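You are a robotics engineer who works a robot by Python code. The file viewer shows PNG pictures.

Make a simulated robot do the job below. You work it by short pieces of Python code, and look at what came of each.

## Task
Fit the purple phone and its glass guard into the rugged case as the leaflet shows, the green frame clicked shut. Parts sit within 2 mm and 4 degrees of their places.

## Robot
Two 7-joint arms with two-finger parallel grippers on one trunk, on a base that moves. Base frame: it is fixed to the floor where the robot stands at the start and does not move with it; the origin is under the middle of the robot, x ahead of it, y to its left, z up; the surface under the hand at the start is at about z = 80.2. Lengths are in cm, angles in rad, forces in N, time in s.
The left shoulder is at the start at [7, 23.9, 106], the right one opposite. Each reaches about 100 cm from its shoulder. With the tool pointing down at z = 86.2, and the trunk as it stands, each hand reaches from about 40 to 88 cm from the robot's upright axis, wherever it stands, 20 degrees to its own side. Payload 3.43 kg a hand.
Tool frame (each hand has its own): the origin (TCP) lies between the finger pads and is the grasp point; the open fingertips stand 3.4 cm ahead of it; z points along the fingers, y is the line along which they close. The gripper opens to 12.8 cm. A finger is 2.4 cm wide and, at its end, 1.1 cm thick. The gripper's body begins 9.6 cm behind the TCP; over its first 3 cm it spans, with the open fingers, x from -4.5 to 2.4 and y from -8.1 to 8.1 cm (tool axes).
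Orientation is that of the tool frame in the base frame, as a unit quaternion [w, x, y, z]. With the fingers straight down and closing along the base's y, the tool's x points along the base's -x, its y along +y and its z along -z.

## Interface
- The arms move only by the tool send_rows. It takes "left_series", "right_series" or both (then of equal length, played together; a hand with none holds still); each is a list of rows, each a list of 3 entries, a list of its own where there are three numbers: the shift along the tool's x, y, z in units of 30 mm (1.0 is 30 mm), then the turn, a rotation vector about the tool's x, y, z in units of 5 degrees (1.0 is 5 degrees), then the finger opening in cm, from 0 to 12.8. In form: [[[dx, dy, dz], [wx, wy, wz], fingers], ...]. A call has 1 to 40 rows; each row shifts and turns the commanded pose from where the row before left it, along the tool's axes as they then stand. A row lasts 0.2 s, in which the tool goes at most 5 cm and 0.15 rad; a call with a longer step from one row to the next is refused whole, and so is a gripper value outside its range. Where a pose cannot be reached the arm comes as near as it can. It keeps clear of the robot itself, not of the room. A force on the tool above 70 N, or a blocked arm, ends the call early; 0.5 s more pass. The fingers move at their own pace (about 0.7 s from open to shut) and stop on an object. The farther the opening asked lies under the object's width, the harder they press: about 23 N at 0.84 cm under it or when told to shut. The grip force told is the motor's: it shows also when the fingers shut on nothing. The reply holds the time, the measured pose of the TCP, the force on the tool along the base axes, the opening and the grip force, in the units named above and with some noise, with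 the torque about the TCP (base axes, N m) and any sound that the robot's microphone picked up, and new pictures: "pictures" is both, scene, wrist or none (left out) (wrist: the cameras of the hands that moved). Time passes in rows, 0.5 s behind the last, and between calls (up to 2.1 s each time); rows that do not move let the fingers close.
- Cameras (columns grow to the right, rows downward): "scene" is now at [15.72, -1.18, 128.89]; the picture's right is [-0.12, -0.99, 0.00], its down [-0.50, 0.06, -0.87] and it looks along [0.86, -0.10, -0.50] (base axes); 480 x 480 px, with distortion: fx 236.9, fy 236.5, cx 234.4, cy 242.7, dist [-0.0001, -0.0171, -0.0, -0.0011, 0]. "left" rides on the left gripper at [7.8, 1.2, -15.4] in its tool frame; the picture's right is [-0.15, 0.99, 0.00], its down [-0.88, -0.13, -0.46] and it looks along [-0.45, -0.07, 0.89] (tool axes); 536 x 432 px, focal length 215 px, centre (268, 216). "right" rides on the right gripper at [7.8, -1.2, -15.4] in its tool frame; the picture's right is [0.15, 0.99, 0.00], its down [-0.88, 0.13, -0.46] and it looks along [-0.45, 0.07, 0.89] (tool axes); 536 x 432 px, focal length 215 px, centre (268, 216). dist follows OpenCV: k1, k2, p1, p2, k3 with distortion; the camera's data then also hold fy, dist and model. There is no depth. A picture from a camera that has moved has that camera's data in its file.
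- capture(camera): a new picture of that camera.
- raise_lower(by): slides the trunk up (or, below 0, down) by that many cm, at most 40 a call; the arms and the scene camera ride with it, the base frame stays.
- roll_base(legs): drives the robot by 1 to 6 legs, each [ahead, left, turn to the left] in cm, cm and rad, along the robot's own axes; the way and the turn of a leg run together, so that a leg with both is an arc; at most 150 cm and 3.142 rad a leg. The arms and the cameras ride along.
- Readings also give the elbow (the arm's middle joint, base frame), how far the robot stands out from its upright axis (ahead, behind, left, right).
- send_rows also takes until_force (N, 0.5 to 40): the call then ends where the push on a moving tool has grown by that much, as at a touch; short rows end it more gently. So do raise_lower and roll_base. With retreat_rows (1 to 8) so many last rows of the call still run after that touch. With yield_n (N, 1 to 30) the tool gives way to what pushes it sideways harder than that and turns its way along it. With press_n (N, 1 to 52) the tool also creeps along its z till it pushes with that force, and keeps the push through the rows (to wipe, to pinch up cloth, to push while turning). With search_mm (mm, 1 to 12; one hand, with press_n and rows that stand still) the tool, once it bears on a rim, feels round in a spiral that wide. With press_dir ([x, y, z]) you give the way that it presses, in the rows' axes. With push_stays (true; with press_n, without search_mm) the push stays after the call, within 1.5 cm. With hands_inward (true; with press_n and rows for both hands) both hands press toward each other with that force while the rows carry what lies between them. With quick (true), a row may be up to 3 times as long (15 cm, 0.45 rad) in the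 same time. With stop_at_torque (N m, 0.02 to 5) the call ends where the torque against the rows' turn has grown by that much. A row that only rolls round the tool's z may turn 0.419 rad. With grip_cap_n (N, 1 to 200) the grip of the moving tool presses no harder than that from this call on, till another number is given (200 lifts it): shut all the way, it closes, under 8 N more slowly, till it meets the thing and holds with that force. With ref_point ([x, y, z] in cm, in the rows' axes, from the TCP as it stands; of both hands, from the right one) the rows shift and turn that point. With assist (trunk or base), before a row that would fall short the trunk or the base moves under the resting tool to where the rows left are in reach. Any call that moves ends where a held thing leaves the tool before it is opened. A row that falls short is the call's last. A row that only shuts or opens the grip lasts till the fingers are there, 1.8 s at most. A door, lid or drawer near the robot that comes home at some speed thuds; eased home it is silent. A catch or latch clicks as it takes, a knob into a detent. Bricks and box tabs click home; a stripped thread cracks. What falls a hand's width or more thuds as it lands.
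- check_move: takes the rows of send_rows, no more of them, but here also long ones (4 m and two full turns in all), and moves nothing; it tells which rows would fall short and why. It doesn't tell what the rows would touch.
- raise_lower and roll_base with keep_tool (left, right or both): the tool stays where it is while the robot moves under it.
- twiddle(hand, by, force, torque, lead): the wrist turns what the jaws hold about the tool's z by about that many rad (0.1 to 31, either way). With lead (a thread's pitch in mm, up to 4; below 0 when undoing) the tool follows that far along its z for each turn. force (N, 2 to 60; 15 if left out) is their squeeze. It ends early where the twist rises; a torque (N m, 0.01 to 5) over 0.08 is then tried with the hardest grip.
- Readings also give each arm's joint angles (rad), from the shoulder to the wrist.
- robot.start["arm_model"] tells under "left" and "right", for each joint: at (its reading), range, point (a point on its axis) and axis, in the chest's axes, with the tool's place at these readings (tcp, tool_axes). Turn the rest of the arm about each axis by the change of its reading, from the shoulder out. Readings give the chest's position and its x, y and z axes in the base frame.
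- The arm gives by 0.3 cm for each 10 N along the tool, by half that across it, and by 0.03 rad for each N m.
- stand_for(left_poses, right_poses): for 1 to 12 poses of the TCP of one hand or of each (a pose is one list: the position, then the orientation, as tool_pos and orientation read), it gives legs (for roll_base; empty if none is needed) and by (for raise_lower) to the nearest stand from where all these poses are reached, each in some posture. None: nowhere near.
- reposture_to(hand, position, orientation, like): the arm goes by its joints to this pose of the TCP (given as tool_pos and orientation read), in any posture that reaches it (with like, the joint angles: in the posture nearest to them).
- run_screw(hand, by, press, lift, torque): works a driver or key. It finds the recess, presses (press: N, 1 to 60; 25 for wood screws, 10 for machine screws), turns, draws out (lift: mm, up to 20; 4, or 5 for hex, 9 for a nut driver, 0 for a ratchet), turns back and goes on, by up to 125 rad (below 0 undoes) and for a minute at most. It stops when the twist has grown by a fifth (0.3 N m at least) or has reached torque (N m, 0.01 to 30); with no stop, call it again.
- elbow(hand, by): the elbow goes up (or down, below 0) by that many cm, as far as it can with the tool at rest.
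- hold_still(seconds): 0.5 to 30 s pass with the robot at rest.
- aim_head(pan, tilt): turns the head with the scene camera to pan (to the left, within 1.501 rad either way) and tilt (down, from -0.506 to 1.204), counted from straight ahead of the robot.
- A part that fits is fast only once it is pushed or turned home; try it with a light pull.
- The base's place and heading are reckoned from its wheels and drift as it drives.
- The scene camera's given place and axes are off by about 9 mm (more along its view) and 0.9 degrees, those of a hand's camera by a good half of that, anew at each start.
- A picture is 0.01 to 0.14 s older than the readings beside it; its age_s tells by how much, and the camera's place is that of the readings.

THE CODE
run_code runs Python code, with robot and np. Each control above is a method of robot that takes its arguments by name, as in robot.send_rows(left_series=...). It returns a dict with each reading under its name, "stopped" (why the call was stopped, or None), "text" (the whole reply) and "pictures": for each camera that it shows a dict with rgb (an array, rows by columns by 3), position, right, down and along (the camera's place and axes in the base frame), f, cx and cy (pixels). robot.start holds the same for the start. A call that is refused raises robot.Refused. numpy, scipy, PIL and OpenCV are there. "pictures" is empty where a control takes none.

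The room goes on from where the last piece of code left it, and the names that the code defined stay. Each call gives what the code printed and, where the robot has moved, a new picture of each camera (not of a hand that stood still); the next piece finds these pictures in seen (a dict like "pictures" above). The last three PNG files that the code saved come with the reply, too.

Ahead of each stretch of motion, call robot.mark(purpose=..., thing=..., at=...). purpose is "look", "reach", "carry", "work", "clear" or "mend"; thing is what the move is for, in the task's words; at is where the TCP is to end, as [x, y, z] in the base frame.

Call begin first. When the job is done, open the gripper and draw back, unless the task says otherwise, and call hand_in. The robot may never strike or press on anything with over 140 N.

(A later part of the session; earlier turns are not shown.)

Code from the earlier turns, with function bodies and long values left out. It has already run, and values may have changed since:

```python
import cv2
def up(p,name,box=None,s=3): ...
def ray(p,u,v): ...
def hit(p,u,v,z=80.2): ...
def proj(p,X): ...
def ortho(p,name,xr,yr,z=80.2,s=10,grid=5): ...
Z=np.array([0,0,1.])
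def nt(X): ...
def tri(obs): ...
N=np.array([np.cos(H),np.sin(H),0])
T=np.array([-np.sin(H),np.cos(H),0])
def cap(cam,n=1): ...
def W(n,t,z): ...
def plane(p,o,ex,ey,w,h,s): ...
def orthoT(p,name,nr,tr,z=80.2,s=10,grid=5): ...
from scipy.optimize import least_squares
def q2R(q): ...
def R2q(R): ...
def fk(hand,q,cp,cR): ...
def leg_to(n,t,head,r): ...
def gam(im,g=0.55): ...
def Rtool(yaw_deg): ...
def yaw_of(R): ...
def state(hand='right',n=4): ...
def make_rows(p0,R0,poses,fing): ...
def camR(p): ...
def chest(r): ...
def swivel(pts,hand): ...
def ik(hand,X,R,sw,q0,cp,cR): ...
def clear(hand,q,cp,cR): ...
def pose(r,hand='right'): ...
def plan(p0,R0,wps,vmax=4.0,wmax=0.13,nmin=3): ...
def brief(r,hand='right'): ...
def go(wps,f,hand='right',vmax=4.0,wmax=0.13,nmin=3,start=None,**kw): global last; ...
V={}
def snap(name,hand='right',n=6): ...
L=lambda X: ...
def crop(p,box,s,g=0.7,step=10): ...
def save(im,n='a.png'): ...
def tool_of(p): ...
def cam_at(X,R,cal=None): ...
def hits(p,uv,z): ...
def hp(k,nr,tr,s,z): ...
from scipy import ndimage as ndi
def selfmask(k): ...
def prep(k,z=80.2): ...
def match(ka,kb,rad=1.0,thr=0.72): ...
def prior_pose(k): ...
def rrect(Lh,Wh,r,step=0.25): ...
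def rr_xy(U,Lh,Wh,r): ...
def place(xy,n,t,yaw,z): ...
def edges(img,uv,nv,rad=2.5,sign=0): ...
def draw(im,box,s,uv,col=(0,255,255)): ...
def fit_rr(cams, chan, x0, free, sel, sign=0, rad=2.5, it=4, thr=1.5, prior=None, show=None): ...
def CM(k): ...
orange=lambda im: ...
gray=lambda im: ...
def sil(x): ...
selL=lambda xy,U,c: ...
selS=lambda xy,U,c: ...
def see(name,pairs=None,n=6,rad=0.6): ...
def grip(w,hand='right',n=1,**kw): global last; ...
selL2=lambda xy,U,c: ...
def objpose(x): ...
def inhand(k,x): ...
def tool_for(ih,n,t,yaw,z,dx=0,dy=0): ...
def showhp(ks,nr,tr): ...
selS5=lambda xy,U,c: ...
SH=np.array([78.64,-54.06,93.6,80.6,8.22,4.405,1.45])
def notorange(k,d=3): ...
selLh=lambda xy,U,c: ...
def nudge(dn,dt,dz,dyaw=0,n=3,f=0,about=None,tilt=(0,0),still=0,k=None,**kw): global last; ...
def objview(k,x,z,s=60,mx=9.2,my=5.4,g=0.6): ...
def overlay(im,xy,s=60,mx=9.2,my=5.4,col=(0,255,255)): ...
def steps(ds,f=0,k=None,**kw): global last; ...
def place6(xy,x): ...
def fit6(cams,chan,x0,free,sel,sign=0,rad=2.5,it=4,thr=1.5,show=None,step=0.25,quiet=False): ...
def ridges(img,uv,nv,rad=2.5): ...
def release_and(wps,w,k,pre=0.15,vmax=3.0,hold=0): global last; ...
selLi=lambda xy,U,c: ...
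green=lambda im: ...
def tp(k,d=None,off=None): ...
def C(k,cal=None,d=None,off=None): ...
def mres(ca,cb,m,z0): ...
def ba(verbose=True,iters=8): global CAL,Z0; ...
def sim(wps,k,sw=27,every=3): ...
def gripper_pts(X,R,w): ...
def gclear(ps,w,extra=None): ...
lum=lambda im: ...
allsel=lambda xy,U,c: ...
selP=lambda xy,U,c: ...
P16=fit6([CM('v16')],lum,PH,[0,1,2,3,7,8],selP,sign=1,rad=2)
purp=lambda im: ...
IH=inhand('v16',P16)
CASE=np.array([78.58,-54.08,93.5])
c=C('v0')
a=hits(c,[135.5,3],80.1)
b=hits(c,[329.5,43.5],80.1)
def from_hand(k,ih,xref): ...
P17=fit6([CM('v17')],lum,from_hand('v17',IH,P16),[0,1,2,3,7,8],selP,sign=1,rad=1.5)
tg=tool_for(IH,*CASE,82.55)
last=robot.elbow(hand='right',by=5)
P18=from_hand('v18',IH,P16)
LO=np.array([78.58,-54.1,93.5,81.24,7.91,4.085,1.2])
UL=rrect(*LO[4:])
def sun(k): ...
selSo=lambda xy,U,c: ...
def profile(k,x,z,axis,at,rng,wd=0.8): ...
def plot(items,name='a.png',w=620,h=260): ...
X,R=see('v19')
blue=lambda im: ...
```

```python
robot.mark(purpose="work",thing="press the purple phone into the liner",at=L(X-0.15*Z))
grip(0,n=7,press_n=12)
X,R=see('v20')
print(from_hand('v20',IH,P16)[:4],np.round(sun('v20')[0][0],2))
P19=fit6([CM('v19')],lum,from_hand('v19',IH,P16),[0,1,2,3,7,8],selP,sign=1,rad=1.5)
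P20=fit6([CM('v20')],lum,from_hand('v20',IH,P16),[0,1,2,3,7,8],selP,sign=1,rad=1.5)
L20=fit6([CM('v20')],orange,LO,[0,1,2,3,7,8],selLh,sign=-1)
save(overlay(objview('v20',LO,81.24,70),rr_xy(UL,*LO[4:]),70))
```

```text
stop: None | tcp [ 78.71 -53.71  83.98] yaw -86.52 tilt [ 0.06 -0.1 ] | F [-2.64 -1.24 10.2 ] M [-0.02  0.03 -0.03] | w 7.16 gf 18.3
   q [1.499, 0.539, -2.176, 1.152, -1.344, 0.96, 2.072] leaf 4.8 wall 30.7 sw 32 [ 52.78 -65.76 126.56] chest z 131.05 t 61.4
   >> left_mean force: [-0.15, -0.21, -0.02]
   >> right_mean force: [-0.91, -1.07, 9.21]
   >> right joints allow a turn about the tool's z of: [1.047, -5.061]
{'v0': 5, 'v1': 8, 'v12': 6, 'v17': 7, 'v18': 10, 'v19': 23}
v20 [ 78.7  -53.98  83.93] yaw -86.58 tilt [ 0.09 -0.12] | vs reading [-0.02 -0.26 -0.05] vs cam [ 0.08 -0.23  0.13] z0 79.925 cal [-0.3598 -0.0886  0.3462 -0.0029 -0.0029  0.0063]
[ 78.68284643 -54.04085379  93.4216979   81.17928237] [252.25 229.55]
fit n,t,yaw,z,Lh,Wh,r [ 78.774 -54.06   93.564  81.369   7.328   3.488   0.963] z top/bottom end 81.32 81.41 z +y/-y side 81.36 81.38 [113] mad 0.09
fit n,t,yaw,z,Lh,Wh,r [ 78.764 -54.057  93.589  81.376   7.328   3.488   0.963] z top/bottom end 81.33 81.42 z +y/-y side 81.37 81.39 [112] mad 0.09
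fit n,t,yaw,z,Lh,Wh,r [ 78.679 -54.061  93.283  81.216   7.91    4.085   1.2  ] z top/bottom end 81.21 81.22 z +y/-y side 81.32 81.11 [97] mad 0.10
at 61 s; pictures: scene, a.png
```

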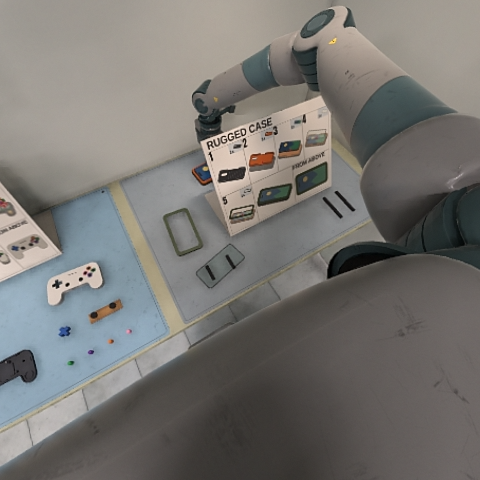

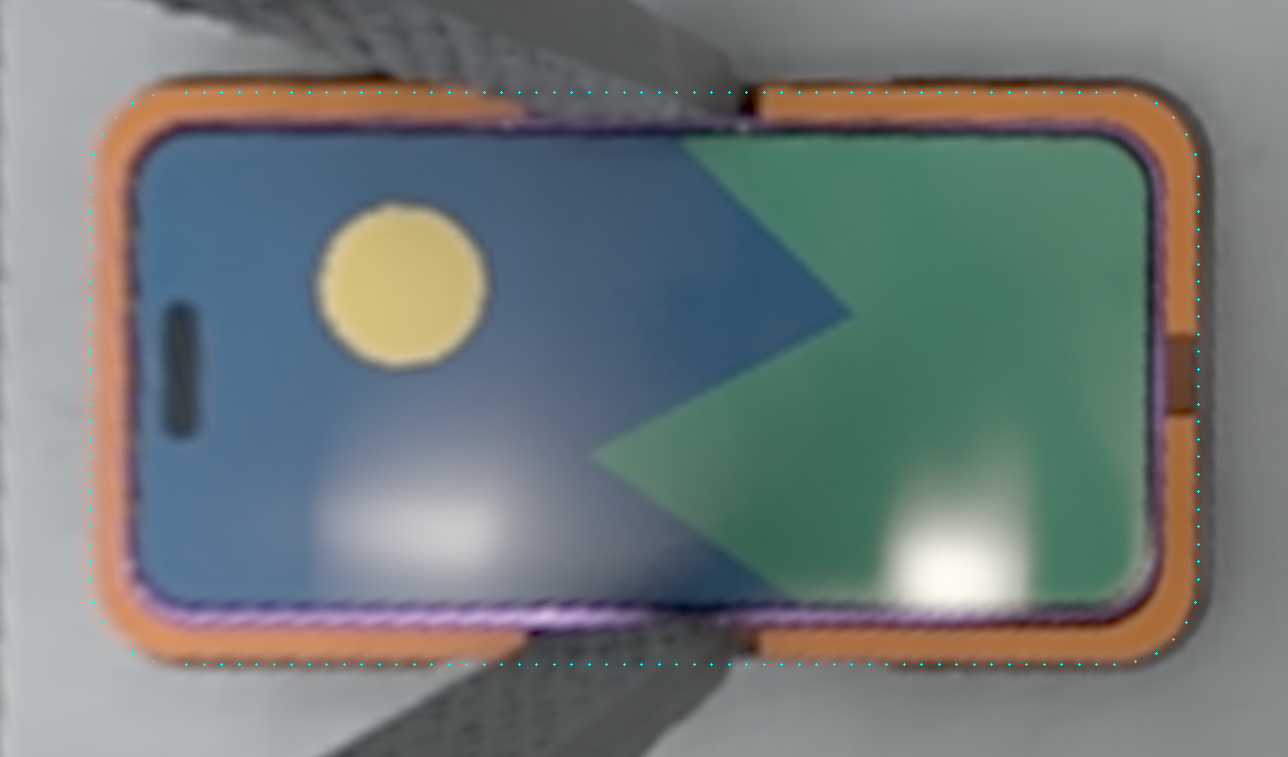

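```python
def release_and(wps,w,k,pre=(0.15,),vmax=3.0,hold=0):
    global last
    X,R=tp(k); rows=[[[0,0,-p/3.0],[0,0,0],hold] for p in pre]
    rows+=[[[0,0,0],[0,0,0],w]]*2
    ps=plan(X,R,wps,vmax); rows+=make_rows(X,R,ps,[w]*len(ps))
    last=robot.send_rows(right_series=rows); brief(last)
robot.mark(purpose="clear",thing="purple phone",at=L(W(78.7,-54,92)))
release_and([(X+3*Z,R),(X+8*Z,R)],8.8,'v20',pre=(0.2,0.15,0.0))
X,R=see('v21')
L21=fit6([CM('v21')],orange,L20,[0,1,2,3,7,8],selLh,sign=-1)
P21=fit6([CM('v21')],lum,P20,[0,1,2,3,7,8],selP,sign=1,rad=1.5)
save(overlay(objview('v21',LO,81.24,70),rr_xy(UL,*LO[4:]),70))
a=orthoT(C('v12'),None,(50,75),(-45,-20),z=80.8,s=26,grid=5); b=orthoT(C('v0'),None,(40,75),(-45,-20),z=80.8,s=26,grid=5)
save(np.hstack([np.vstack([a,np.zeros((b.shape[0]-a.shape[0],)+a.shape[1:],np.uint8)]),b]),'b.png')
```

```text
stop: None | tcp [ 78.67 -53.92  91.78] yaw -86.52 tilt [ 0.06 -0.1 ] | F [-0.67  0.08  0.7 ] M [ 0.02 -0.01  0.  ] | w 8.75 gf 0.1
   q [1.635, 0.599, -2.164, 1.279, -1.34, 1.054, 2.115] leaf 10.3 wall 28.5 sw 29 [ 52.01 -67.99 131.5 ] chest z 130.93 t 64.1
   >> right joints allow a turn about the tool's z of: [1.047, -5.061]
{'v0': 12, 'v1': 15, 'v2': 7, 'v11': 14, 'v12': 21, 'v17': 15, 'v18': 9, 'v19': 12, 'v20': 12}
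v21 [ 78.66 -54.15  91.66] yaw -86.60 tilt [ 0.1  -0.21] | vs reading [-0.01 -0.23 -0.12] vs cam [-0.15 -0.25 -0.04] z0 79.936 cal [-0.3692 -0.0813  0.3391 -0.0022 -0.0031  0.0063]
fit n,t,yaw,z,Lh,Wh,r [ 78.656 -54.063  93.342  81.31    7.91    4.085   1.2  ] z top/bottom end 81.17 81.45 z +y/-y side 81.33 81.29 [134] mad 0.07
fit n,t,yaw,z,Lh,Wh,r [ 78.761 -54.173  93.525  81.363   7.328   3.488   0.963] z top/bottom end 81.60 81.13 z +y/-y side 81.43 81.30 [108] mad 0.20
at 64 s; pictures: scene, right, a.png, b.png
```

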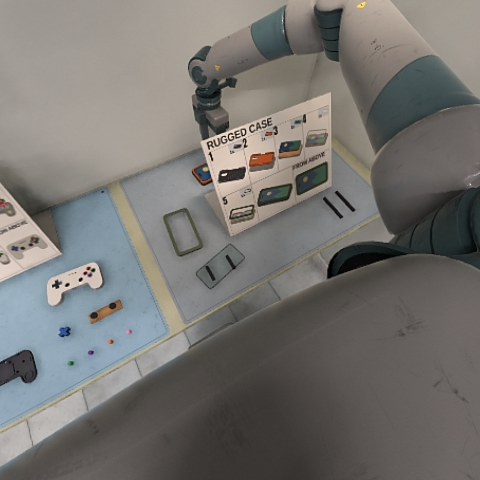

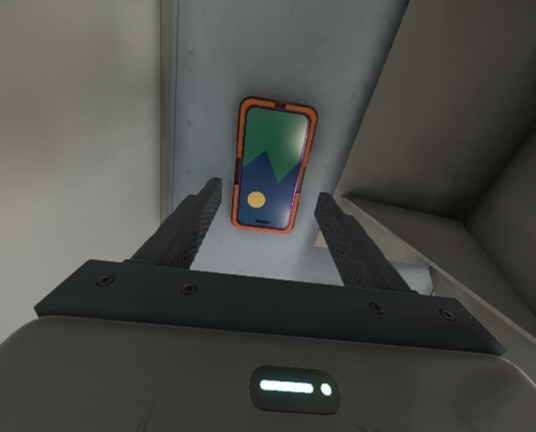

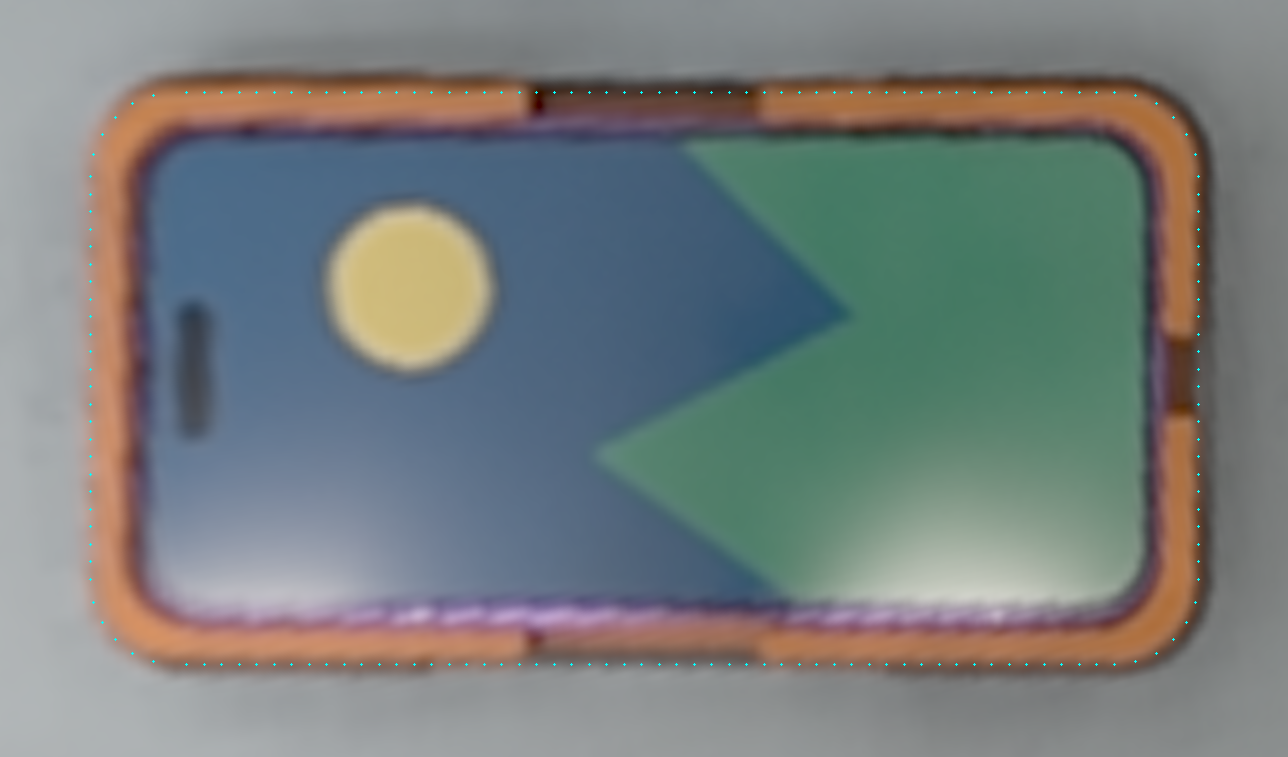

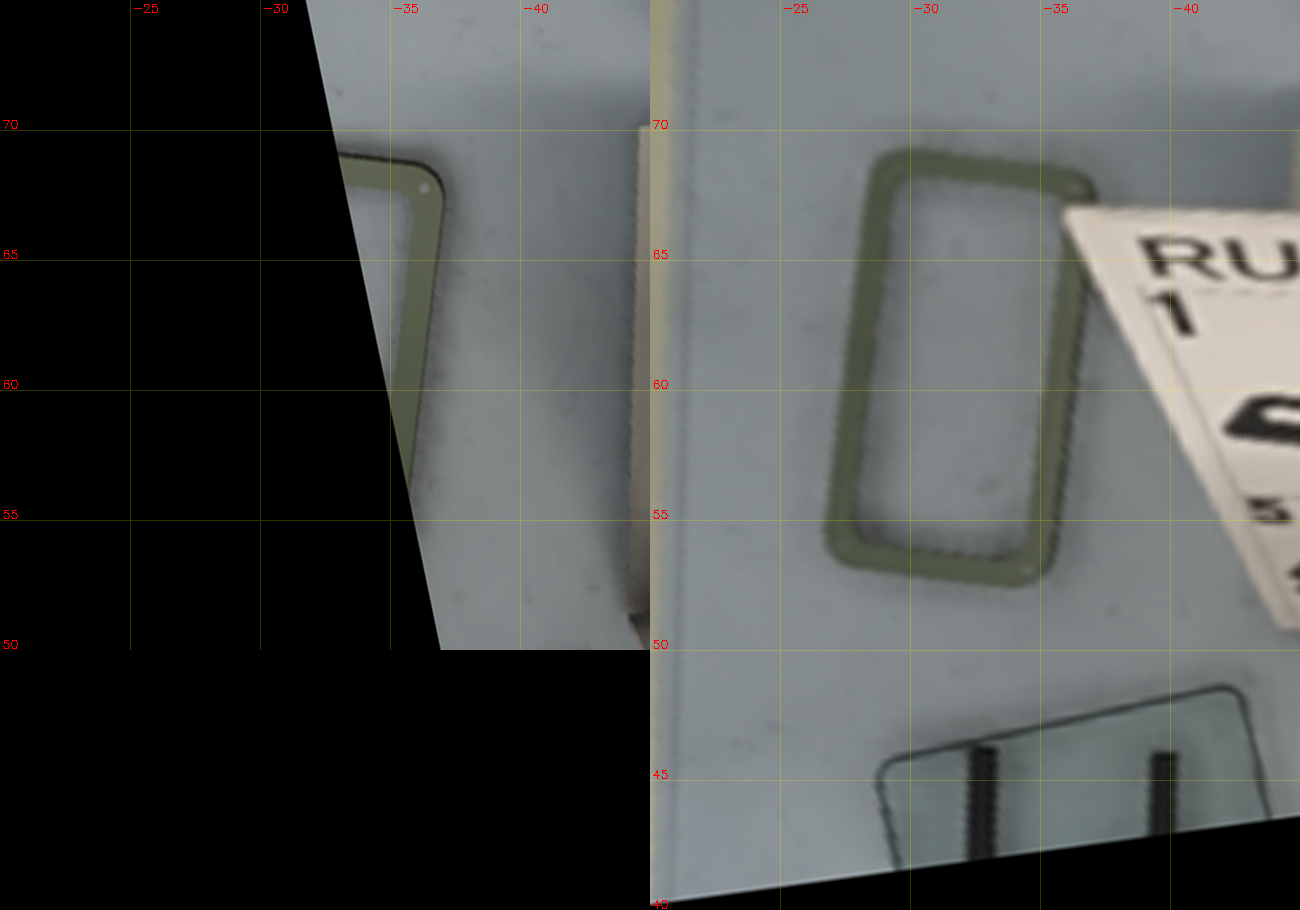

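```python
LF=np.array([W(50.65+15.3*a+0.027*(t+44),t-0.55*a,80.1+26.4*a) for a in np.linspace(0,1,30) for t in np.linspace(-43.7,-85.9,44)])
wps=[(W(77.5,-39,93.5),Rtool(-62)),(W(63,-30,95),Rtool(10)),(W(43.7,-36.3,90.5),Rtool(103))]
ps=plan(*tp('v21'),wps,wmax=0.145); print(len(ps)); print(gclear(ps,8.8).min(0))
print(robot.check_move(right_series=make_rows(*tp('v21'),ps,[8.8]*len(ps)))['text'])
sim(wps,'v21',sw=25); sim(wps,'v21',sw=0,every=6)
```

```text
27
[ 3.1  3.8 41.5]
every row is in reach
29 rows
0 [ 78.68 -53.19  91.78] -85 0.0 [ 1.59  0.6  -2.07  1.26 -1.4   1.11  2.11] leaf 10.2 wall 28.5
3 [ 78.69 -41.47  93.14] -69 0.0 [ 1.61  0.43 -2.07  1.29 -1.39  1.12  2.01] leaf 11.5 wall 35.2
6 [ 74.23 -36.84  93.96] -48 0.0 [ 1.65  0.41 -2.08  1.48 -1.44  1.1   1.85] leaf 10.8 wall 35.8
9 [ 69.46 -33.81  94.56] -26 0.0 [ 1.68  0.41 -2.09  1.65 -1.5   1.09  1.65] leaf 11.3 wall 36.1
12 [ 65.25 -31.28  94.93] -4 0.0 [ 1.69  0.39 -2.1   1.78 -1.55  1.08  1.42] leaf 12.7 wall 36.9
15 [ 61.64 -29.44  94.96] 18 0.0 [ 1.7   0.36 -2.1   1.88 -1.6   1.07  1.17] leaf 14.1 wall 37.9
18 [ 57.46 -29.24  94.45] 40 0.0 [ 1.7   0.36 -2.12  2.   -1.67  1.07  0.93] leaf 15.0 wall 37.8
21 [ 52.69 -30.64  93.44] 63 0.0 [ 1.68  0.39 -2.15  2.15 -1.79  1.07  0.69] leaf 15.6 wall 36.6
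24 [ 47.72 -33.32  91.99] 85 0.0 [ 1.65  0.44 -2.19  2.3  -1.94  1.09  0.45] leaf 16.4 wall 34.6
27 [ 43.96 -36.08  90.61] 102 0.0 [ 1.6   0.5  -2.24  2.4  -2.07  1.13  0.23] leaf 17.2 wall 32.2
28 [ 43.7 -36.3  90.5] 103 0.0 [ 1.59  0.5  -2.24  2.41 -2.08  1.13  0.21] leaf 17.2 wall 32.0
29 rows
0 [ 78.68 -53.19  91.78] -85 0.0 [ 1.31  0.66 -1.54  1.26 -1.73  1.39  2.11] leaf 7.3 wall 26.9
6 [ 74.23 -36.84  93.96] -48 0.0 [ 1.37  0.48 -1.61  1.48 -1.74  1.42  1.84] leaf 8.7 wall 33.4
12 [ 65.25 -31.28  94.93] -4 0.0 [ 1.38  0.48 -1.64  1.78 -1.77  1.45  1.38] leaf 9.8 wall 33.7
18 [ 57.46 -29.24  94.45] 40 0.0 [ 1.36  0.47 -1.68  2.   -1.83  1.46  0.85] leaf 11.3 wall 33.9
24 [ 47.72 -33.32  91.99] 85 0.0 [ 1.28  0.58 -1.75  2.3  -1.98  1.49  0.28] leaf 10.9 wall 29.8
28 [ 43.7 -36.3  90.5] 103 0.0 [ 1.21  0.65 -1.77  2.41 -2.08  1.51 -0.  ] leaf 11.7 wall 26.9
at 64 s; pictures: scene
```

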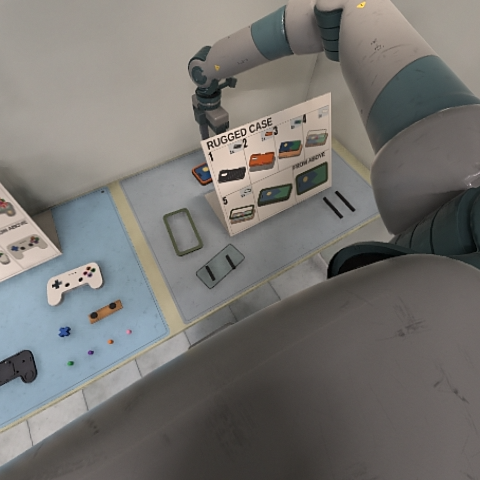

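```python
wps=[(W(78,-38,93.5),Rtool(-68)),(W(63,-29.5,95),Rtool(10)),(W(43.7,-36.3,90.5),Rtool(103))]
ps=plan(*tp('v21'),wps,wmax=0.145); print(gclear(ps,8.8).min(0))
robot.mark(purpose="reach",thing="glass guard",at=L(W(43.7,-36.3,84)))
if gclear(ps,8.8).min()>3:
    go(wps,8.8,wmax=0.145,start=tp('v21'))
    X,R=see('v22')
    save(gam(orthoT(C('v22'),None,(35,72),(-50,-22),z=80.8,s=34,grid=2),0.8))
```

```text
[ 3.7  3.5 41.5]
stop: None | tcp [ 43.5  -35.99  90.98] yaw 103.02 tilt [-0.1   0.35] | F [ 0.67  1.   -0.7 ] M [ 0.01 -0.04  0.01] | w 8.75 gf 0.1
   q [1.581, 0.506, -2.21, 2.421, -2.075, 1.155, 0.22] leaf 17.3 wall 31.8 sw 23 [ 53.7  -64.66 129.62] chest z 131.1 t 70.6
   >> right joints allow a turn about the tool's z of: [3.316, -3.491]
{'v0': 40, 'v11': 6, 'v12': 26, 'v21': 9}
v22 [ 43.66 -36.02  90.93] yaw 103.00 tilt [-0.08  0.46] | vs reading [ 0.15 -0.03 -0.05] vs cam [ 0.   -0.1   0.02] z0 79.965 cal [-0.358  -0.0934  0.3285 -0.0025 -0.0025  0.006 ]
at 71 s; pictures: scene, right, a.png
```

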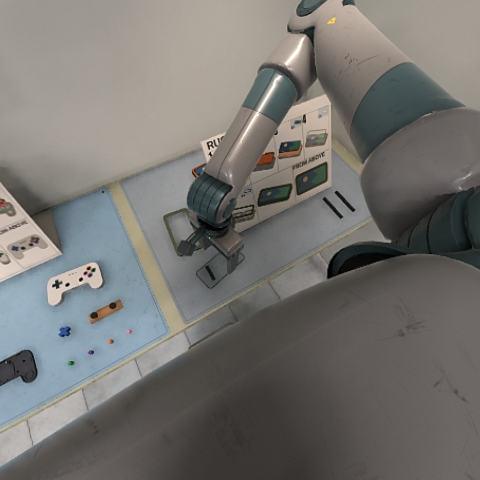

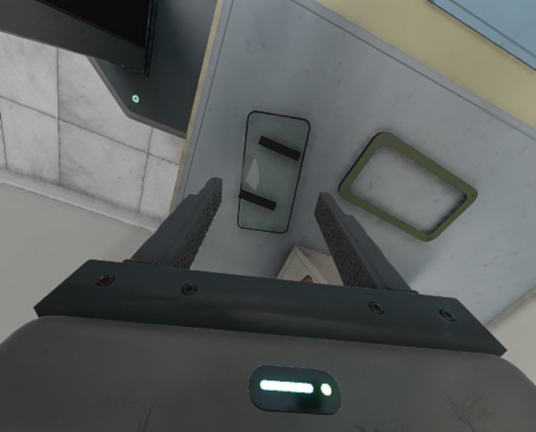

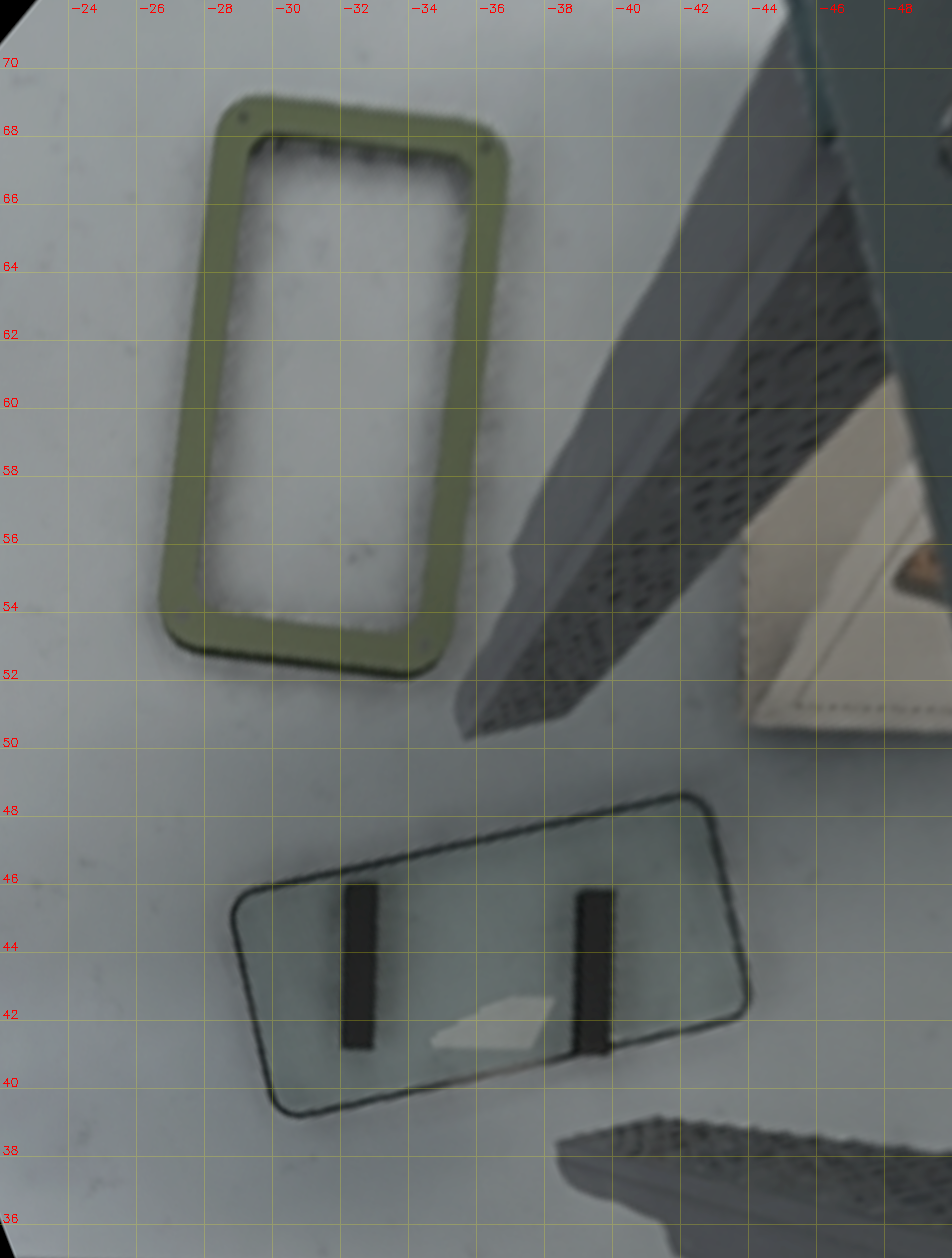

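```python
def selG(xy,U,c):
    Pw=place(xy,43.9,-36.4,102.6,80.8); t=Pw@T; n=Pw@N
    return ~((np.abs(t+32.6)<0.9)&(n>45))&~((np.abs(t+39.4)<0.9)&(n<42))
GL=fit6([CM('v0'),CM('v22')],gray,[43.9,-36.4,102.6,80.8,7.1,3.47,0.9],[0,1,2,3,4,5,6],selG,sign='ridge',rad=2.5,thr=2,show='a.png')
G=W(GL[0],GL[1],86.0); Rg=Rtool(GL[2])
go([(G,Rg)],8.4,vmax=1.6,start=tp('v22'))
X,R=see('v23')
GL=fit6([CM('v0'),CM('v22'),CM('v23')],gray,GL,[0,1,2,3,4,5,6],selG,sign='ridge',rad=2.5,thr=2,show='a.png')
fit6([CM('v22'),CM('v23')],gray,GL,[0,1,2,3,4,5,6],selG,sign='ridge',rad=2.5,thr=2);
```

```text
fit n,t,yaw,z,Lh,Wh,r [ 43.89  -36.401 102.537  80.829   7.172   3.384   0.885] z top/bottom end 80.83 80.83 z +y/-y side 80.83 80.83 [80, 148] mad 0.03
stop: None | tcp [ 43.93 -36.32  85.89] yaw 102.51 tilt [-0.09 -0.06] | F [ 1.05  0.5  -0.7 ] M [-0.01  0.07  0.  ] | w 8.35 gf 0.0
   q [1.44, 0.527, -2.199, 2.334, -2.173, 1.18, 0.176] leaf 13.3 wall 31.0 sw 21 [ 52.72 -65.45 124.3 ] chest z 131.13 t 72.4
   >> right joints allow a turn about the tool's z of: [3.491, -3.316]
{'v0': 26, 'v12': 5, 'v22': 40}
v23 [ 43.94 -36.42  85.88] yaw 102.51 tilt [-0.08  0.03] | vs reading [ 0.01 -0.09 -0.01] vs cam [ 0.05 -0.07  0.03] z0 79.981 cal [-0.3547 -0.0987  0.3229 -0.0025 -0.0022  0.0059]
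fit n,t,yaw,z,Lh,Wh,r [ 43.905 -36.411 102.557  80.849   7.168   3.381   0.876] z top/bottom end 80.85 80.85 z +y/-y side 80.85 80.85 [81, 148, 148] mad 0.04
fit n,t,yaw,z,Lh,Wh,r [ 43.904 -36.406 102.562  80.862   7.164   3.38    0.874] z top/bottom end 80.86 80.86 z +y/-y side 80.86 80.86 [150, 150] mad 0.03
at 72 s; pictures: scene, right, a.png
```

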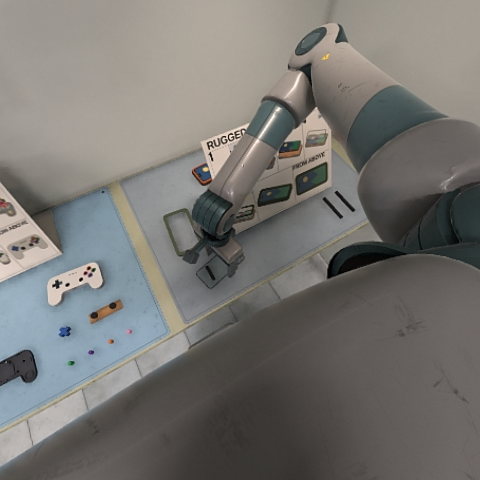

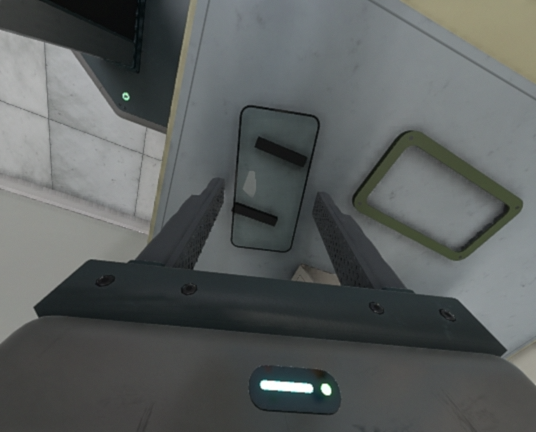

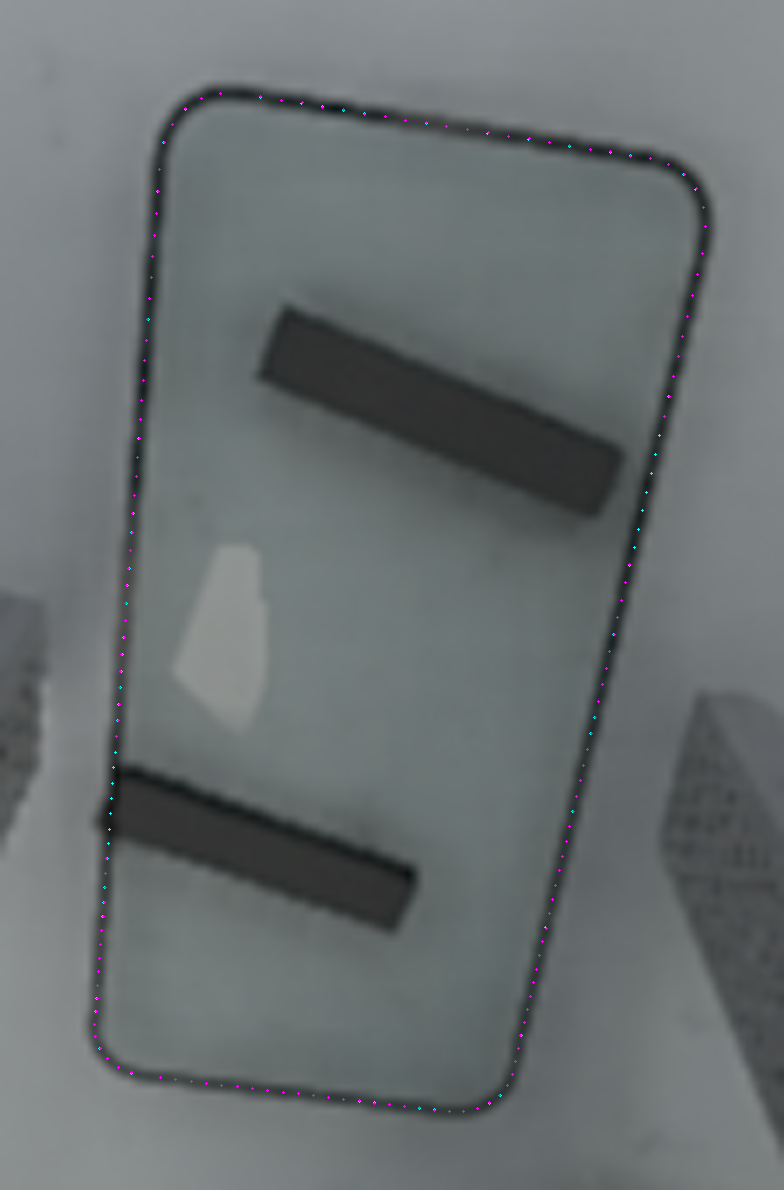

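```python
G=W(GL[0],GL[1],83.88); Rg=Rtool(GL[2])
go([(G+1.0*Z,Rg),(G,Rg)],7.9,vmax=0.6,start=tp('v23'),until_force=4)
X,R=see('v24'); print('target',nt(G))
GL=fit6([CM('v22'),CM('v23'),CM('v24')],gray,GL,[0,1,2,3,4,5,6],selG,sign='ridge',rad=2,thr=2)
print(inhand('v24',GL)[0])
plot([('v24 far bar',profile('v24',[43.5,-39.4,88.5],80.6,0,0,(-1.2,1.2))),('v24 near bar',profile('v24',[43.5,-32.6,88.5],80.6,0,0,(-1.2,1.2))),('near end',profile('v24',GL,GL[3],0,0,(6.6,7.8))),('far end',profile('v24',GL,GL[3],0,0,(-7.8,-6.6)))])
```

```text
stop: None | tcp [ 43.75 -36.33  83.9 ] yaw 102.51 tilt [-0.19 -0.13] | F [-0.92 -0.11 -0.3 ] M [ 0.01 -0.03  0.02] | w 7.84 gf 0.0
   q [1.4, 0.524, -2.21, 2.297, -2.206, 1.168, 0.168] leaf 12.3 wall 31.1 sw 20 [ 52.45 -65.36 122.75] chest z 131.13 t 73.8
   >> right joints allow a turn about the tool's z of: [3.491, -3.316]
{'v0': 17, 'v22': 38, 'v23': 40}
v24 [ 43.93 -36.41  83.95] yaw 102.46 tilt [-0.19 -0.  ] | vs reading [ 0.18 -0.07  0.05] vs cam [ 0.05 -0.05 -0.02] z0 79.986 cal [-0.3521 -0.1016  0.32   -0.0025 -0.002   0.0057]
target [ 43.91 -36.41  83.88]
fit n,t,yaw,z,Lh,Wh,r [ 43.904 -36.41  102.563  80.87    7.163   3.38    0.873] z top/bottom end 80.87 80.87 z +y/-y side 80.87 80.87 [150, 150, 150] mad 0.04
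[ 0.0026925  -0.01627466  3.0794027 ]
at 74 s; pictures: scene, right, a.png
```

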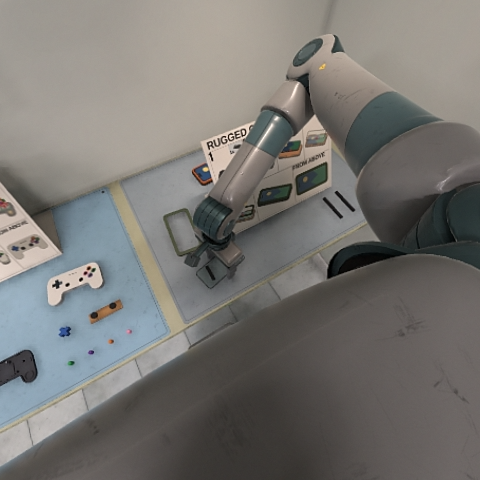

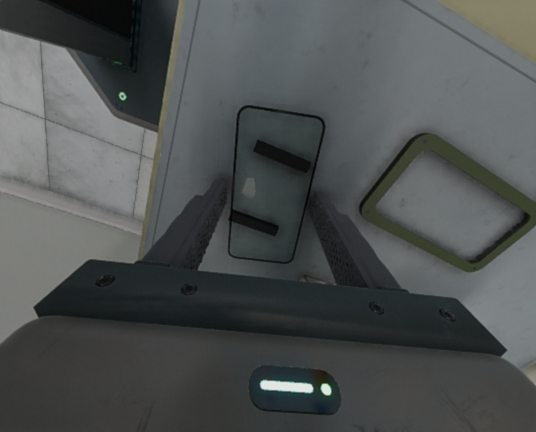

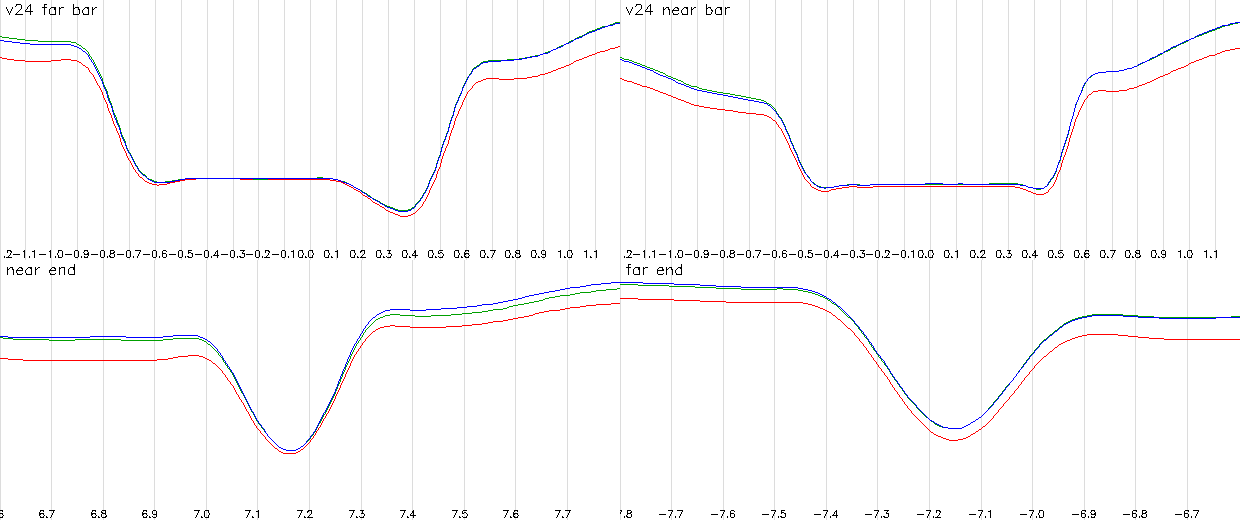

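```python
last=robot.send_rows(right_series=[[[0,0,0.07/3],[0,0,0],7.9],[[0,0,0],[0,0,0],0]],grip_cap_n=9); brief(last)
X,R=see('v25')
selGh=lambda xy,U,c: selG(xy,U,c)&(np.abs(xy[:,0])>1.8)
G25=fit6([CM('v25')],gray,GL,[0,1,2,3,7,8],selGh,sign='ridge',rad=2,thr=2)
print(inhand('v25',G25)[0])
```

```text
stop: None | tcp [ 43.88 -36.28  83.92] yaw 102.51 tilt [ 0.1  -0.35] | F [ 0.19 -0.97  0.2 ] M [ 0.02  0.03 -0.01] | w 6.96 gf 9.0
   q [1.398, 0.518, -2.208, 2.297, -2.211, 1.176, 0.173] leaf 12.2 wall 31.4 sw 20 [ 52.55 -65.12 122.68] chest z 131.14 t 75.1
   >> right joints allow a turn about the tool's z of: [3.491, -3.316]
{'v0': 19, 'v22': 40, 'v23': 40, 'v24': 40}
v25 [ 43.98 -36.4   83.87] yaw 102.54 tilt [ 0.06 -0.2 ] | vs reading [ 0.09 -0.12 -0.05] vs cam [-0.02 -0.14  0.11] z0 79.991 cal [-0.3537 -0.1006  0.3177 -0.0024 -0.002   0.0057]
fit n,t,yaw,z,Lh,Wh,r [ 43.968 -36.344 102.648  80.911   7.163   3.38    0.873] z top/bottom end 80.88 80.94 z +y/-y side 80.90 80.92 [122] mad 0.05
[0.06639253 0.00217238 2.96159256]
at 75 s; pictures: scene, right
```

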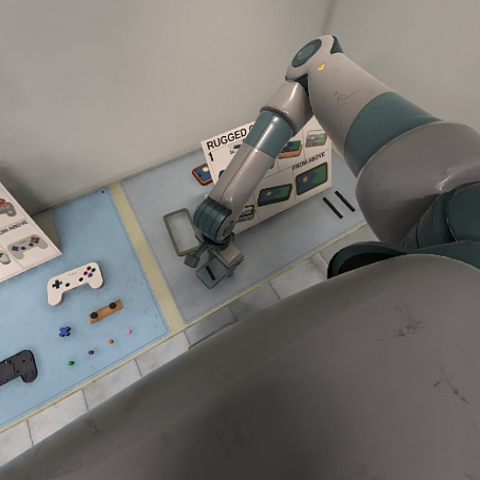

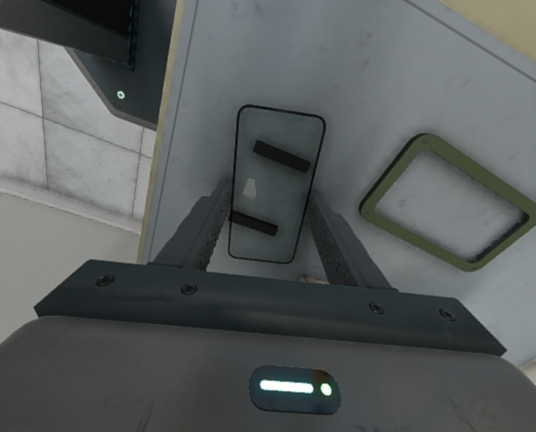

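```python
IH=inhand('v25',G25)
CASE=np.array([78.68,-54.07,93.4])
tg=tool_for(IH,*CASE,83.0)
wps=[(X+W(0,0.2,3),R),(W(53,-32.5,89.5),Rtool(100)),(W(68,-33,89.5),Rtool(96)),(W(77.5,-40,88.5),Rtool(94)),(tg[0]+W(0,1.5,1.3),tg[1]),tg]
ext=np.array([[x,y,3.3] for x in np.linspace(-7.3,7.3,11) for y in(-3.5,0,3.5)])
ps=plan(X,R,wps,vmax=2.8); print(len(ps),gclear(ps,7,ext).min(0))
robot.mark(purpose="carry",thing="glass guard",at=L(tool_for(IH,*CASE,81.6)[0]))
if gclear(ps,7,ext).min()>3:
    go(wps,0,vmax=2.8,start=(X,R))
    X,R=see('v26'); print('target',nt(tg[0]),yaw_of(tg[1]))
    save(overlay(objview('v26',LO,81.24,70),rr_xy(UL,*LO[4:]),70))
```

```text
23 [ 2.3  3.9 43.4]
at 75 s; pictures: none, as the robot has not moved
```

```python
wps=[(X+W(0,0.2,3),R),(W(53,-31.5,89.5),Rtool(100)),(W(69,-31.5,89.5),Rtool(96)),(W(78,-39,88.5),Rtool(94)),(tg[0]+W(0,1.5,1.3),tg[1]),tg]
ps=plan(X,R,wps,vmax=2.8); print(len(ps),gclear(ps,7,ext).T)
if gclear(ps,7,ext).min()>3:
    go(wps,0,vmax=2.8,start=(X,R))
    X,R=see('v26'); print('target',nt(tg[0]),yaw_of(tg[1]))
    save(overlay(objview('v26',LO,81.24,70),rr_xy(UL,*LO[4:]),70))
```

```text
24 [[ 2.3  3.2  3.5  3.4  4.4  5.   5.2  5.7  7.   8.5  8.7  7.6  6.3  4.7  3.5  4.   5.2  5.7  5.8  5.5  5.5  5.7  6.2  6.4]
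 [38.5 38.5 37.9 35.8 33.  30.2 27.7 25.  22.1 19.3 16.6 14.3 12.2 10.   7.8  5.9  4.5  3.8  3.7  3.9  4.2  4.3  4.3  4.3]
 [60.7 60.8 61.3 62.6 64.2 65.5 66.2 66.8 67.2 67.3 67.  66.2 64.8 63.1 61.2 59.5 57.9 55.6 52.7 49.7 46.8 44.7 43.7 43.4]]
at 75 s; pictures: none, as the robot has not moved
```

```python
go(wps,0,vmax=2.8,start=(X,R))
X,R=see('v26'); print('target',nt(tg[0]),yaw_of(tg[1]))
save(overlay(objview('v26',LO,81.24,70),rr_xy(UL,*LO[4:]),70))
```

```text
stop: None | tcp [ 78.66 -53.97  85.86] yaw 93.07 tilt [-0.24 -0.27] | F [ 1.27 -0.97 -0.9 ] M [ 0.01 -0.02  0.02] | w 6.95 gf 8.7
   q [1.45, 0.595, -1.991, 1.187, -1.482, 1.082, -1.035] leaf 5.5 wall 28.8 sw 22 [ 51.58 -67.74 125.41] chest z 131.18 t 80.4
   >> right joints allow a turn about the tool's z of: [4.189, -1.92]
{'v0': 6, 'v5': 4, 'v6': 9, 'v7': 10, 'v8': 10, 'v9': 9, 'v10': 9, 'v11': 14, 'v12': 7}
v26 [ 78.68 -54.13  85.83] yaw 93.14 tilt [-0.24 -0.44] | vs reading [ 0.02 -0.16 -0.03] vs cam [-0.05  0.04  0.05] z0 79.997 cal [-0.3485 -0.1036  0.3117 -0.0024 -0.002   0.0057]
target [ 78.68 -54.13  85.96] 93.29175869137431
at 80 s; pictures: scene, right, a.png
```

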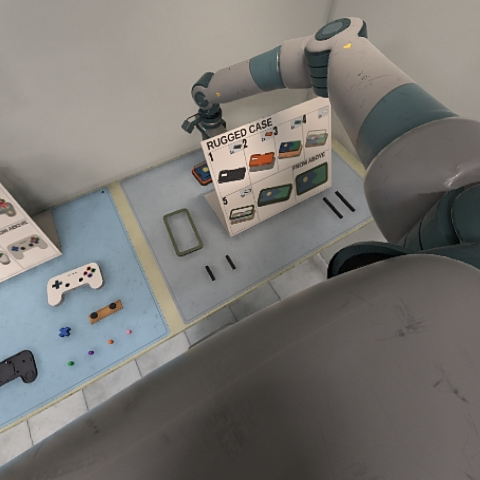

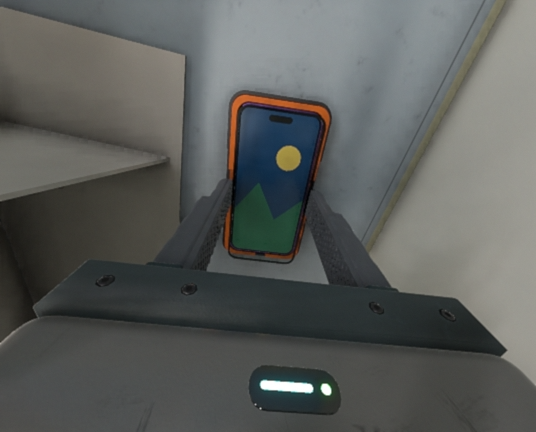

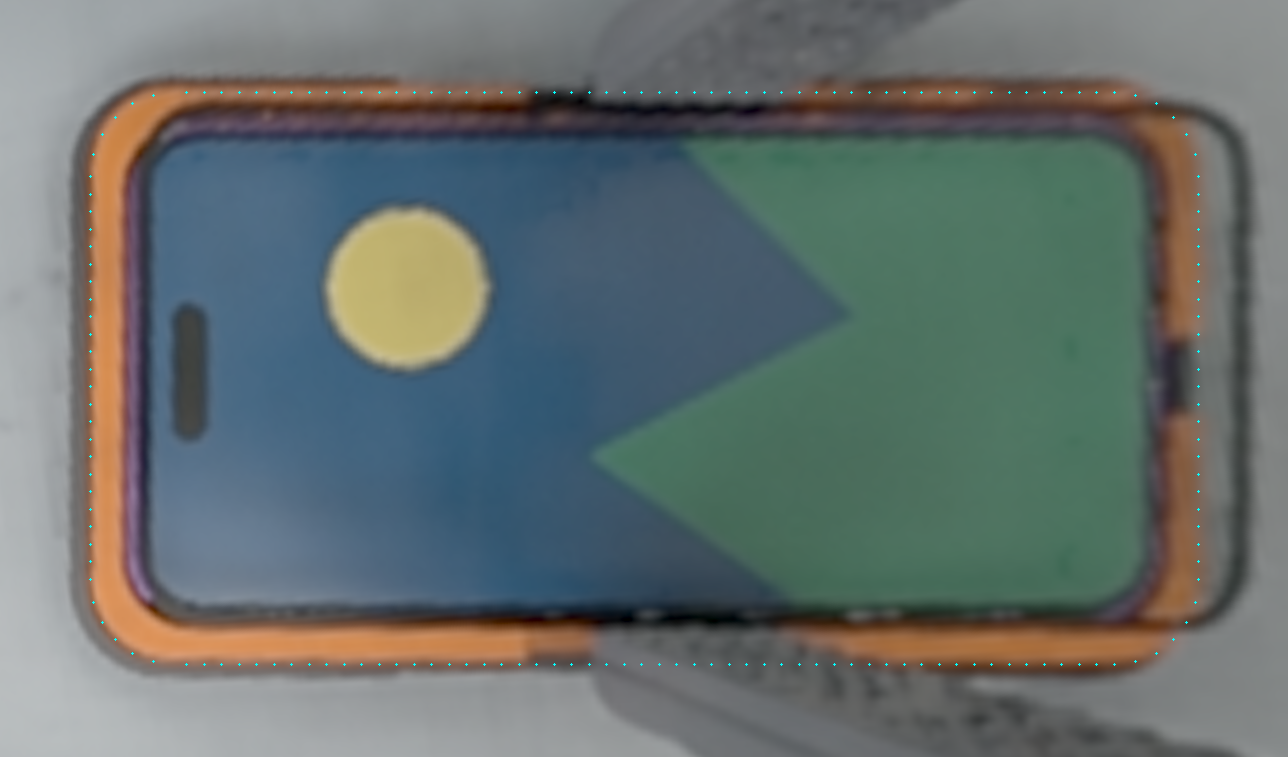

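```python
G26=from_hand('v26',IH,G25); print(G26[:4])
selfar=lambda xy,U,c: (xy[:,0]<-6.5)|((xy[:,1]<0)&(np.abs(xy[:,0])>2)&(xy[:,0]<6))
fit6([CM('v26')],gray,G26,[0,1,2],selfar,sign='ridge',rad=1.2,thr=2)
def sun3(ks):
    def f(x): return np.concatenate([np.linalg.norm(hits(C(k),sun(k)[1],x[2])-W(*x[:3]),axis=1)-x[3] for k in ks])
    return least_squares(f,[79.6,-50.7,81.2,1.15]).x
print('sun placed',sun3(['v21','v26']))
CASE=np.array([78.655,-54.12,93.35])
tg=tool_for(IH,*CASE,81.85)
go([tg],0,vmax=0.4,start=(X,R),until_force=3.5)
X,R=see('v27'); print('target',nt(tg[0]),yaw_of(tg[1])); print(from_hand('v27',IH,G25)[:4])
save(overlay(objview('v27',LO,81.24,70),rr_xy(UL,*LO[4:]),70))
```

```text
[ 78.66460228 -54.08123692  93.24986516  82.87146624]
fit n,t,yaw,z,Lh,Wh,r [ 78.652 -54.102  93.237  82.871   7.163   3.38    0.873] z top/bottom end 82.84 82.90 z +y/-y side 82.86 82.89 [65] mad 0.05
sun placed [ 79.66201507 -50.63305603  81.24699182   1.12191718]
stop: None | tcp [ 78.55 -54.    84.9 ] yaw 93.48 tilt [-0.01  0.26] | F [-0.75  0.14 -0.6 ] M [-0.03 -0.01  0.01] | w 6.95 gf 8.6
   q [1.433, 0.595, -1.988, 1.178, -1.485, 1.065, -1.049] leaf 4.7 wall 28.8 sw 22 [ 51.47 -67.75 124.79] chest z 131.18 t 82.7
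   >> right joints allow a turn about the tool's z of: [4.189, -1.92]
{'v0': 5, 'v6': 9, 'v7': 11, 'v8': 10, 'v9': 11, 'v10': 11, 'v11': 12, 'v12': 9, 'v26': 11}
v27 [ 78.55 -54.15  84.8 ] yaw 93.49 tilt [0.06 0.1 ] | vs reading [ 0.01 -0.15 -0.1 ] vs cam [-0.1  -0.13 -0.09] z0 80.001 cal [-0.3483 -0.105   0.3092 -0.0024 -0.002   0.0057]
target [ 78.66 -54.18  84.81] 93.2417586913743
[ 78.55549744 -54.07599524  93.60168684  81.83647049]
at 83 s; pictures: scene, right, a.png
```

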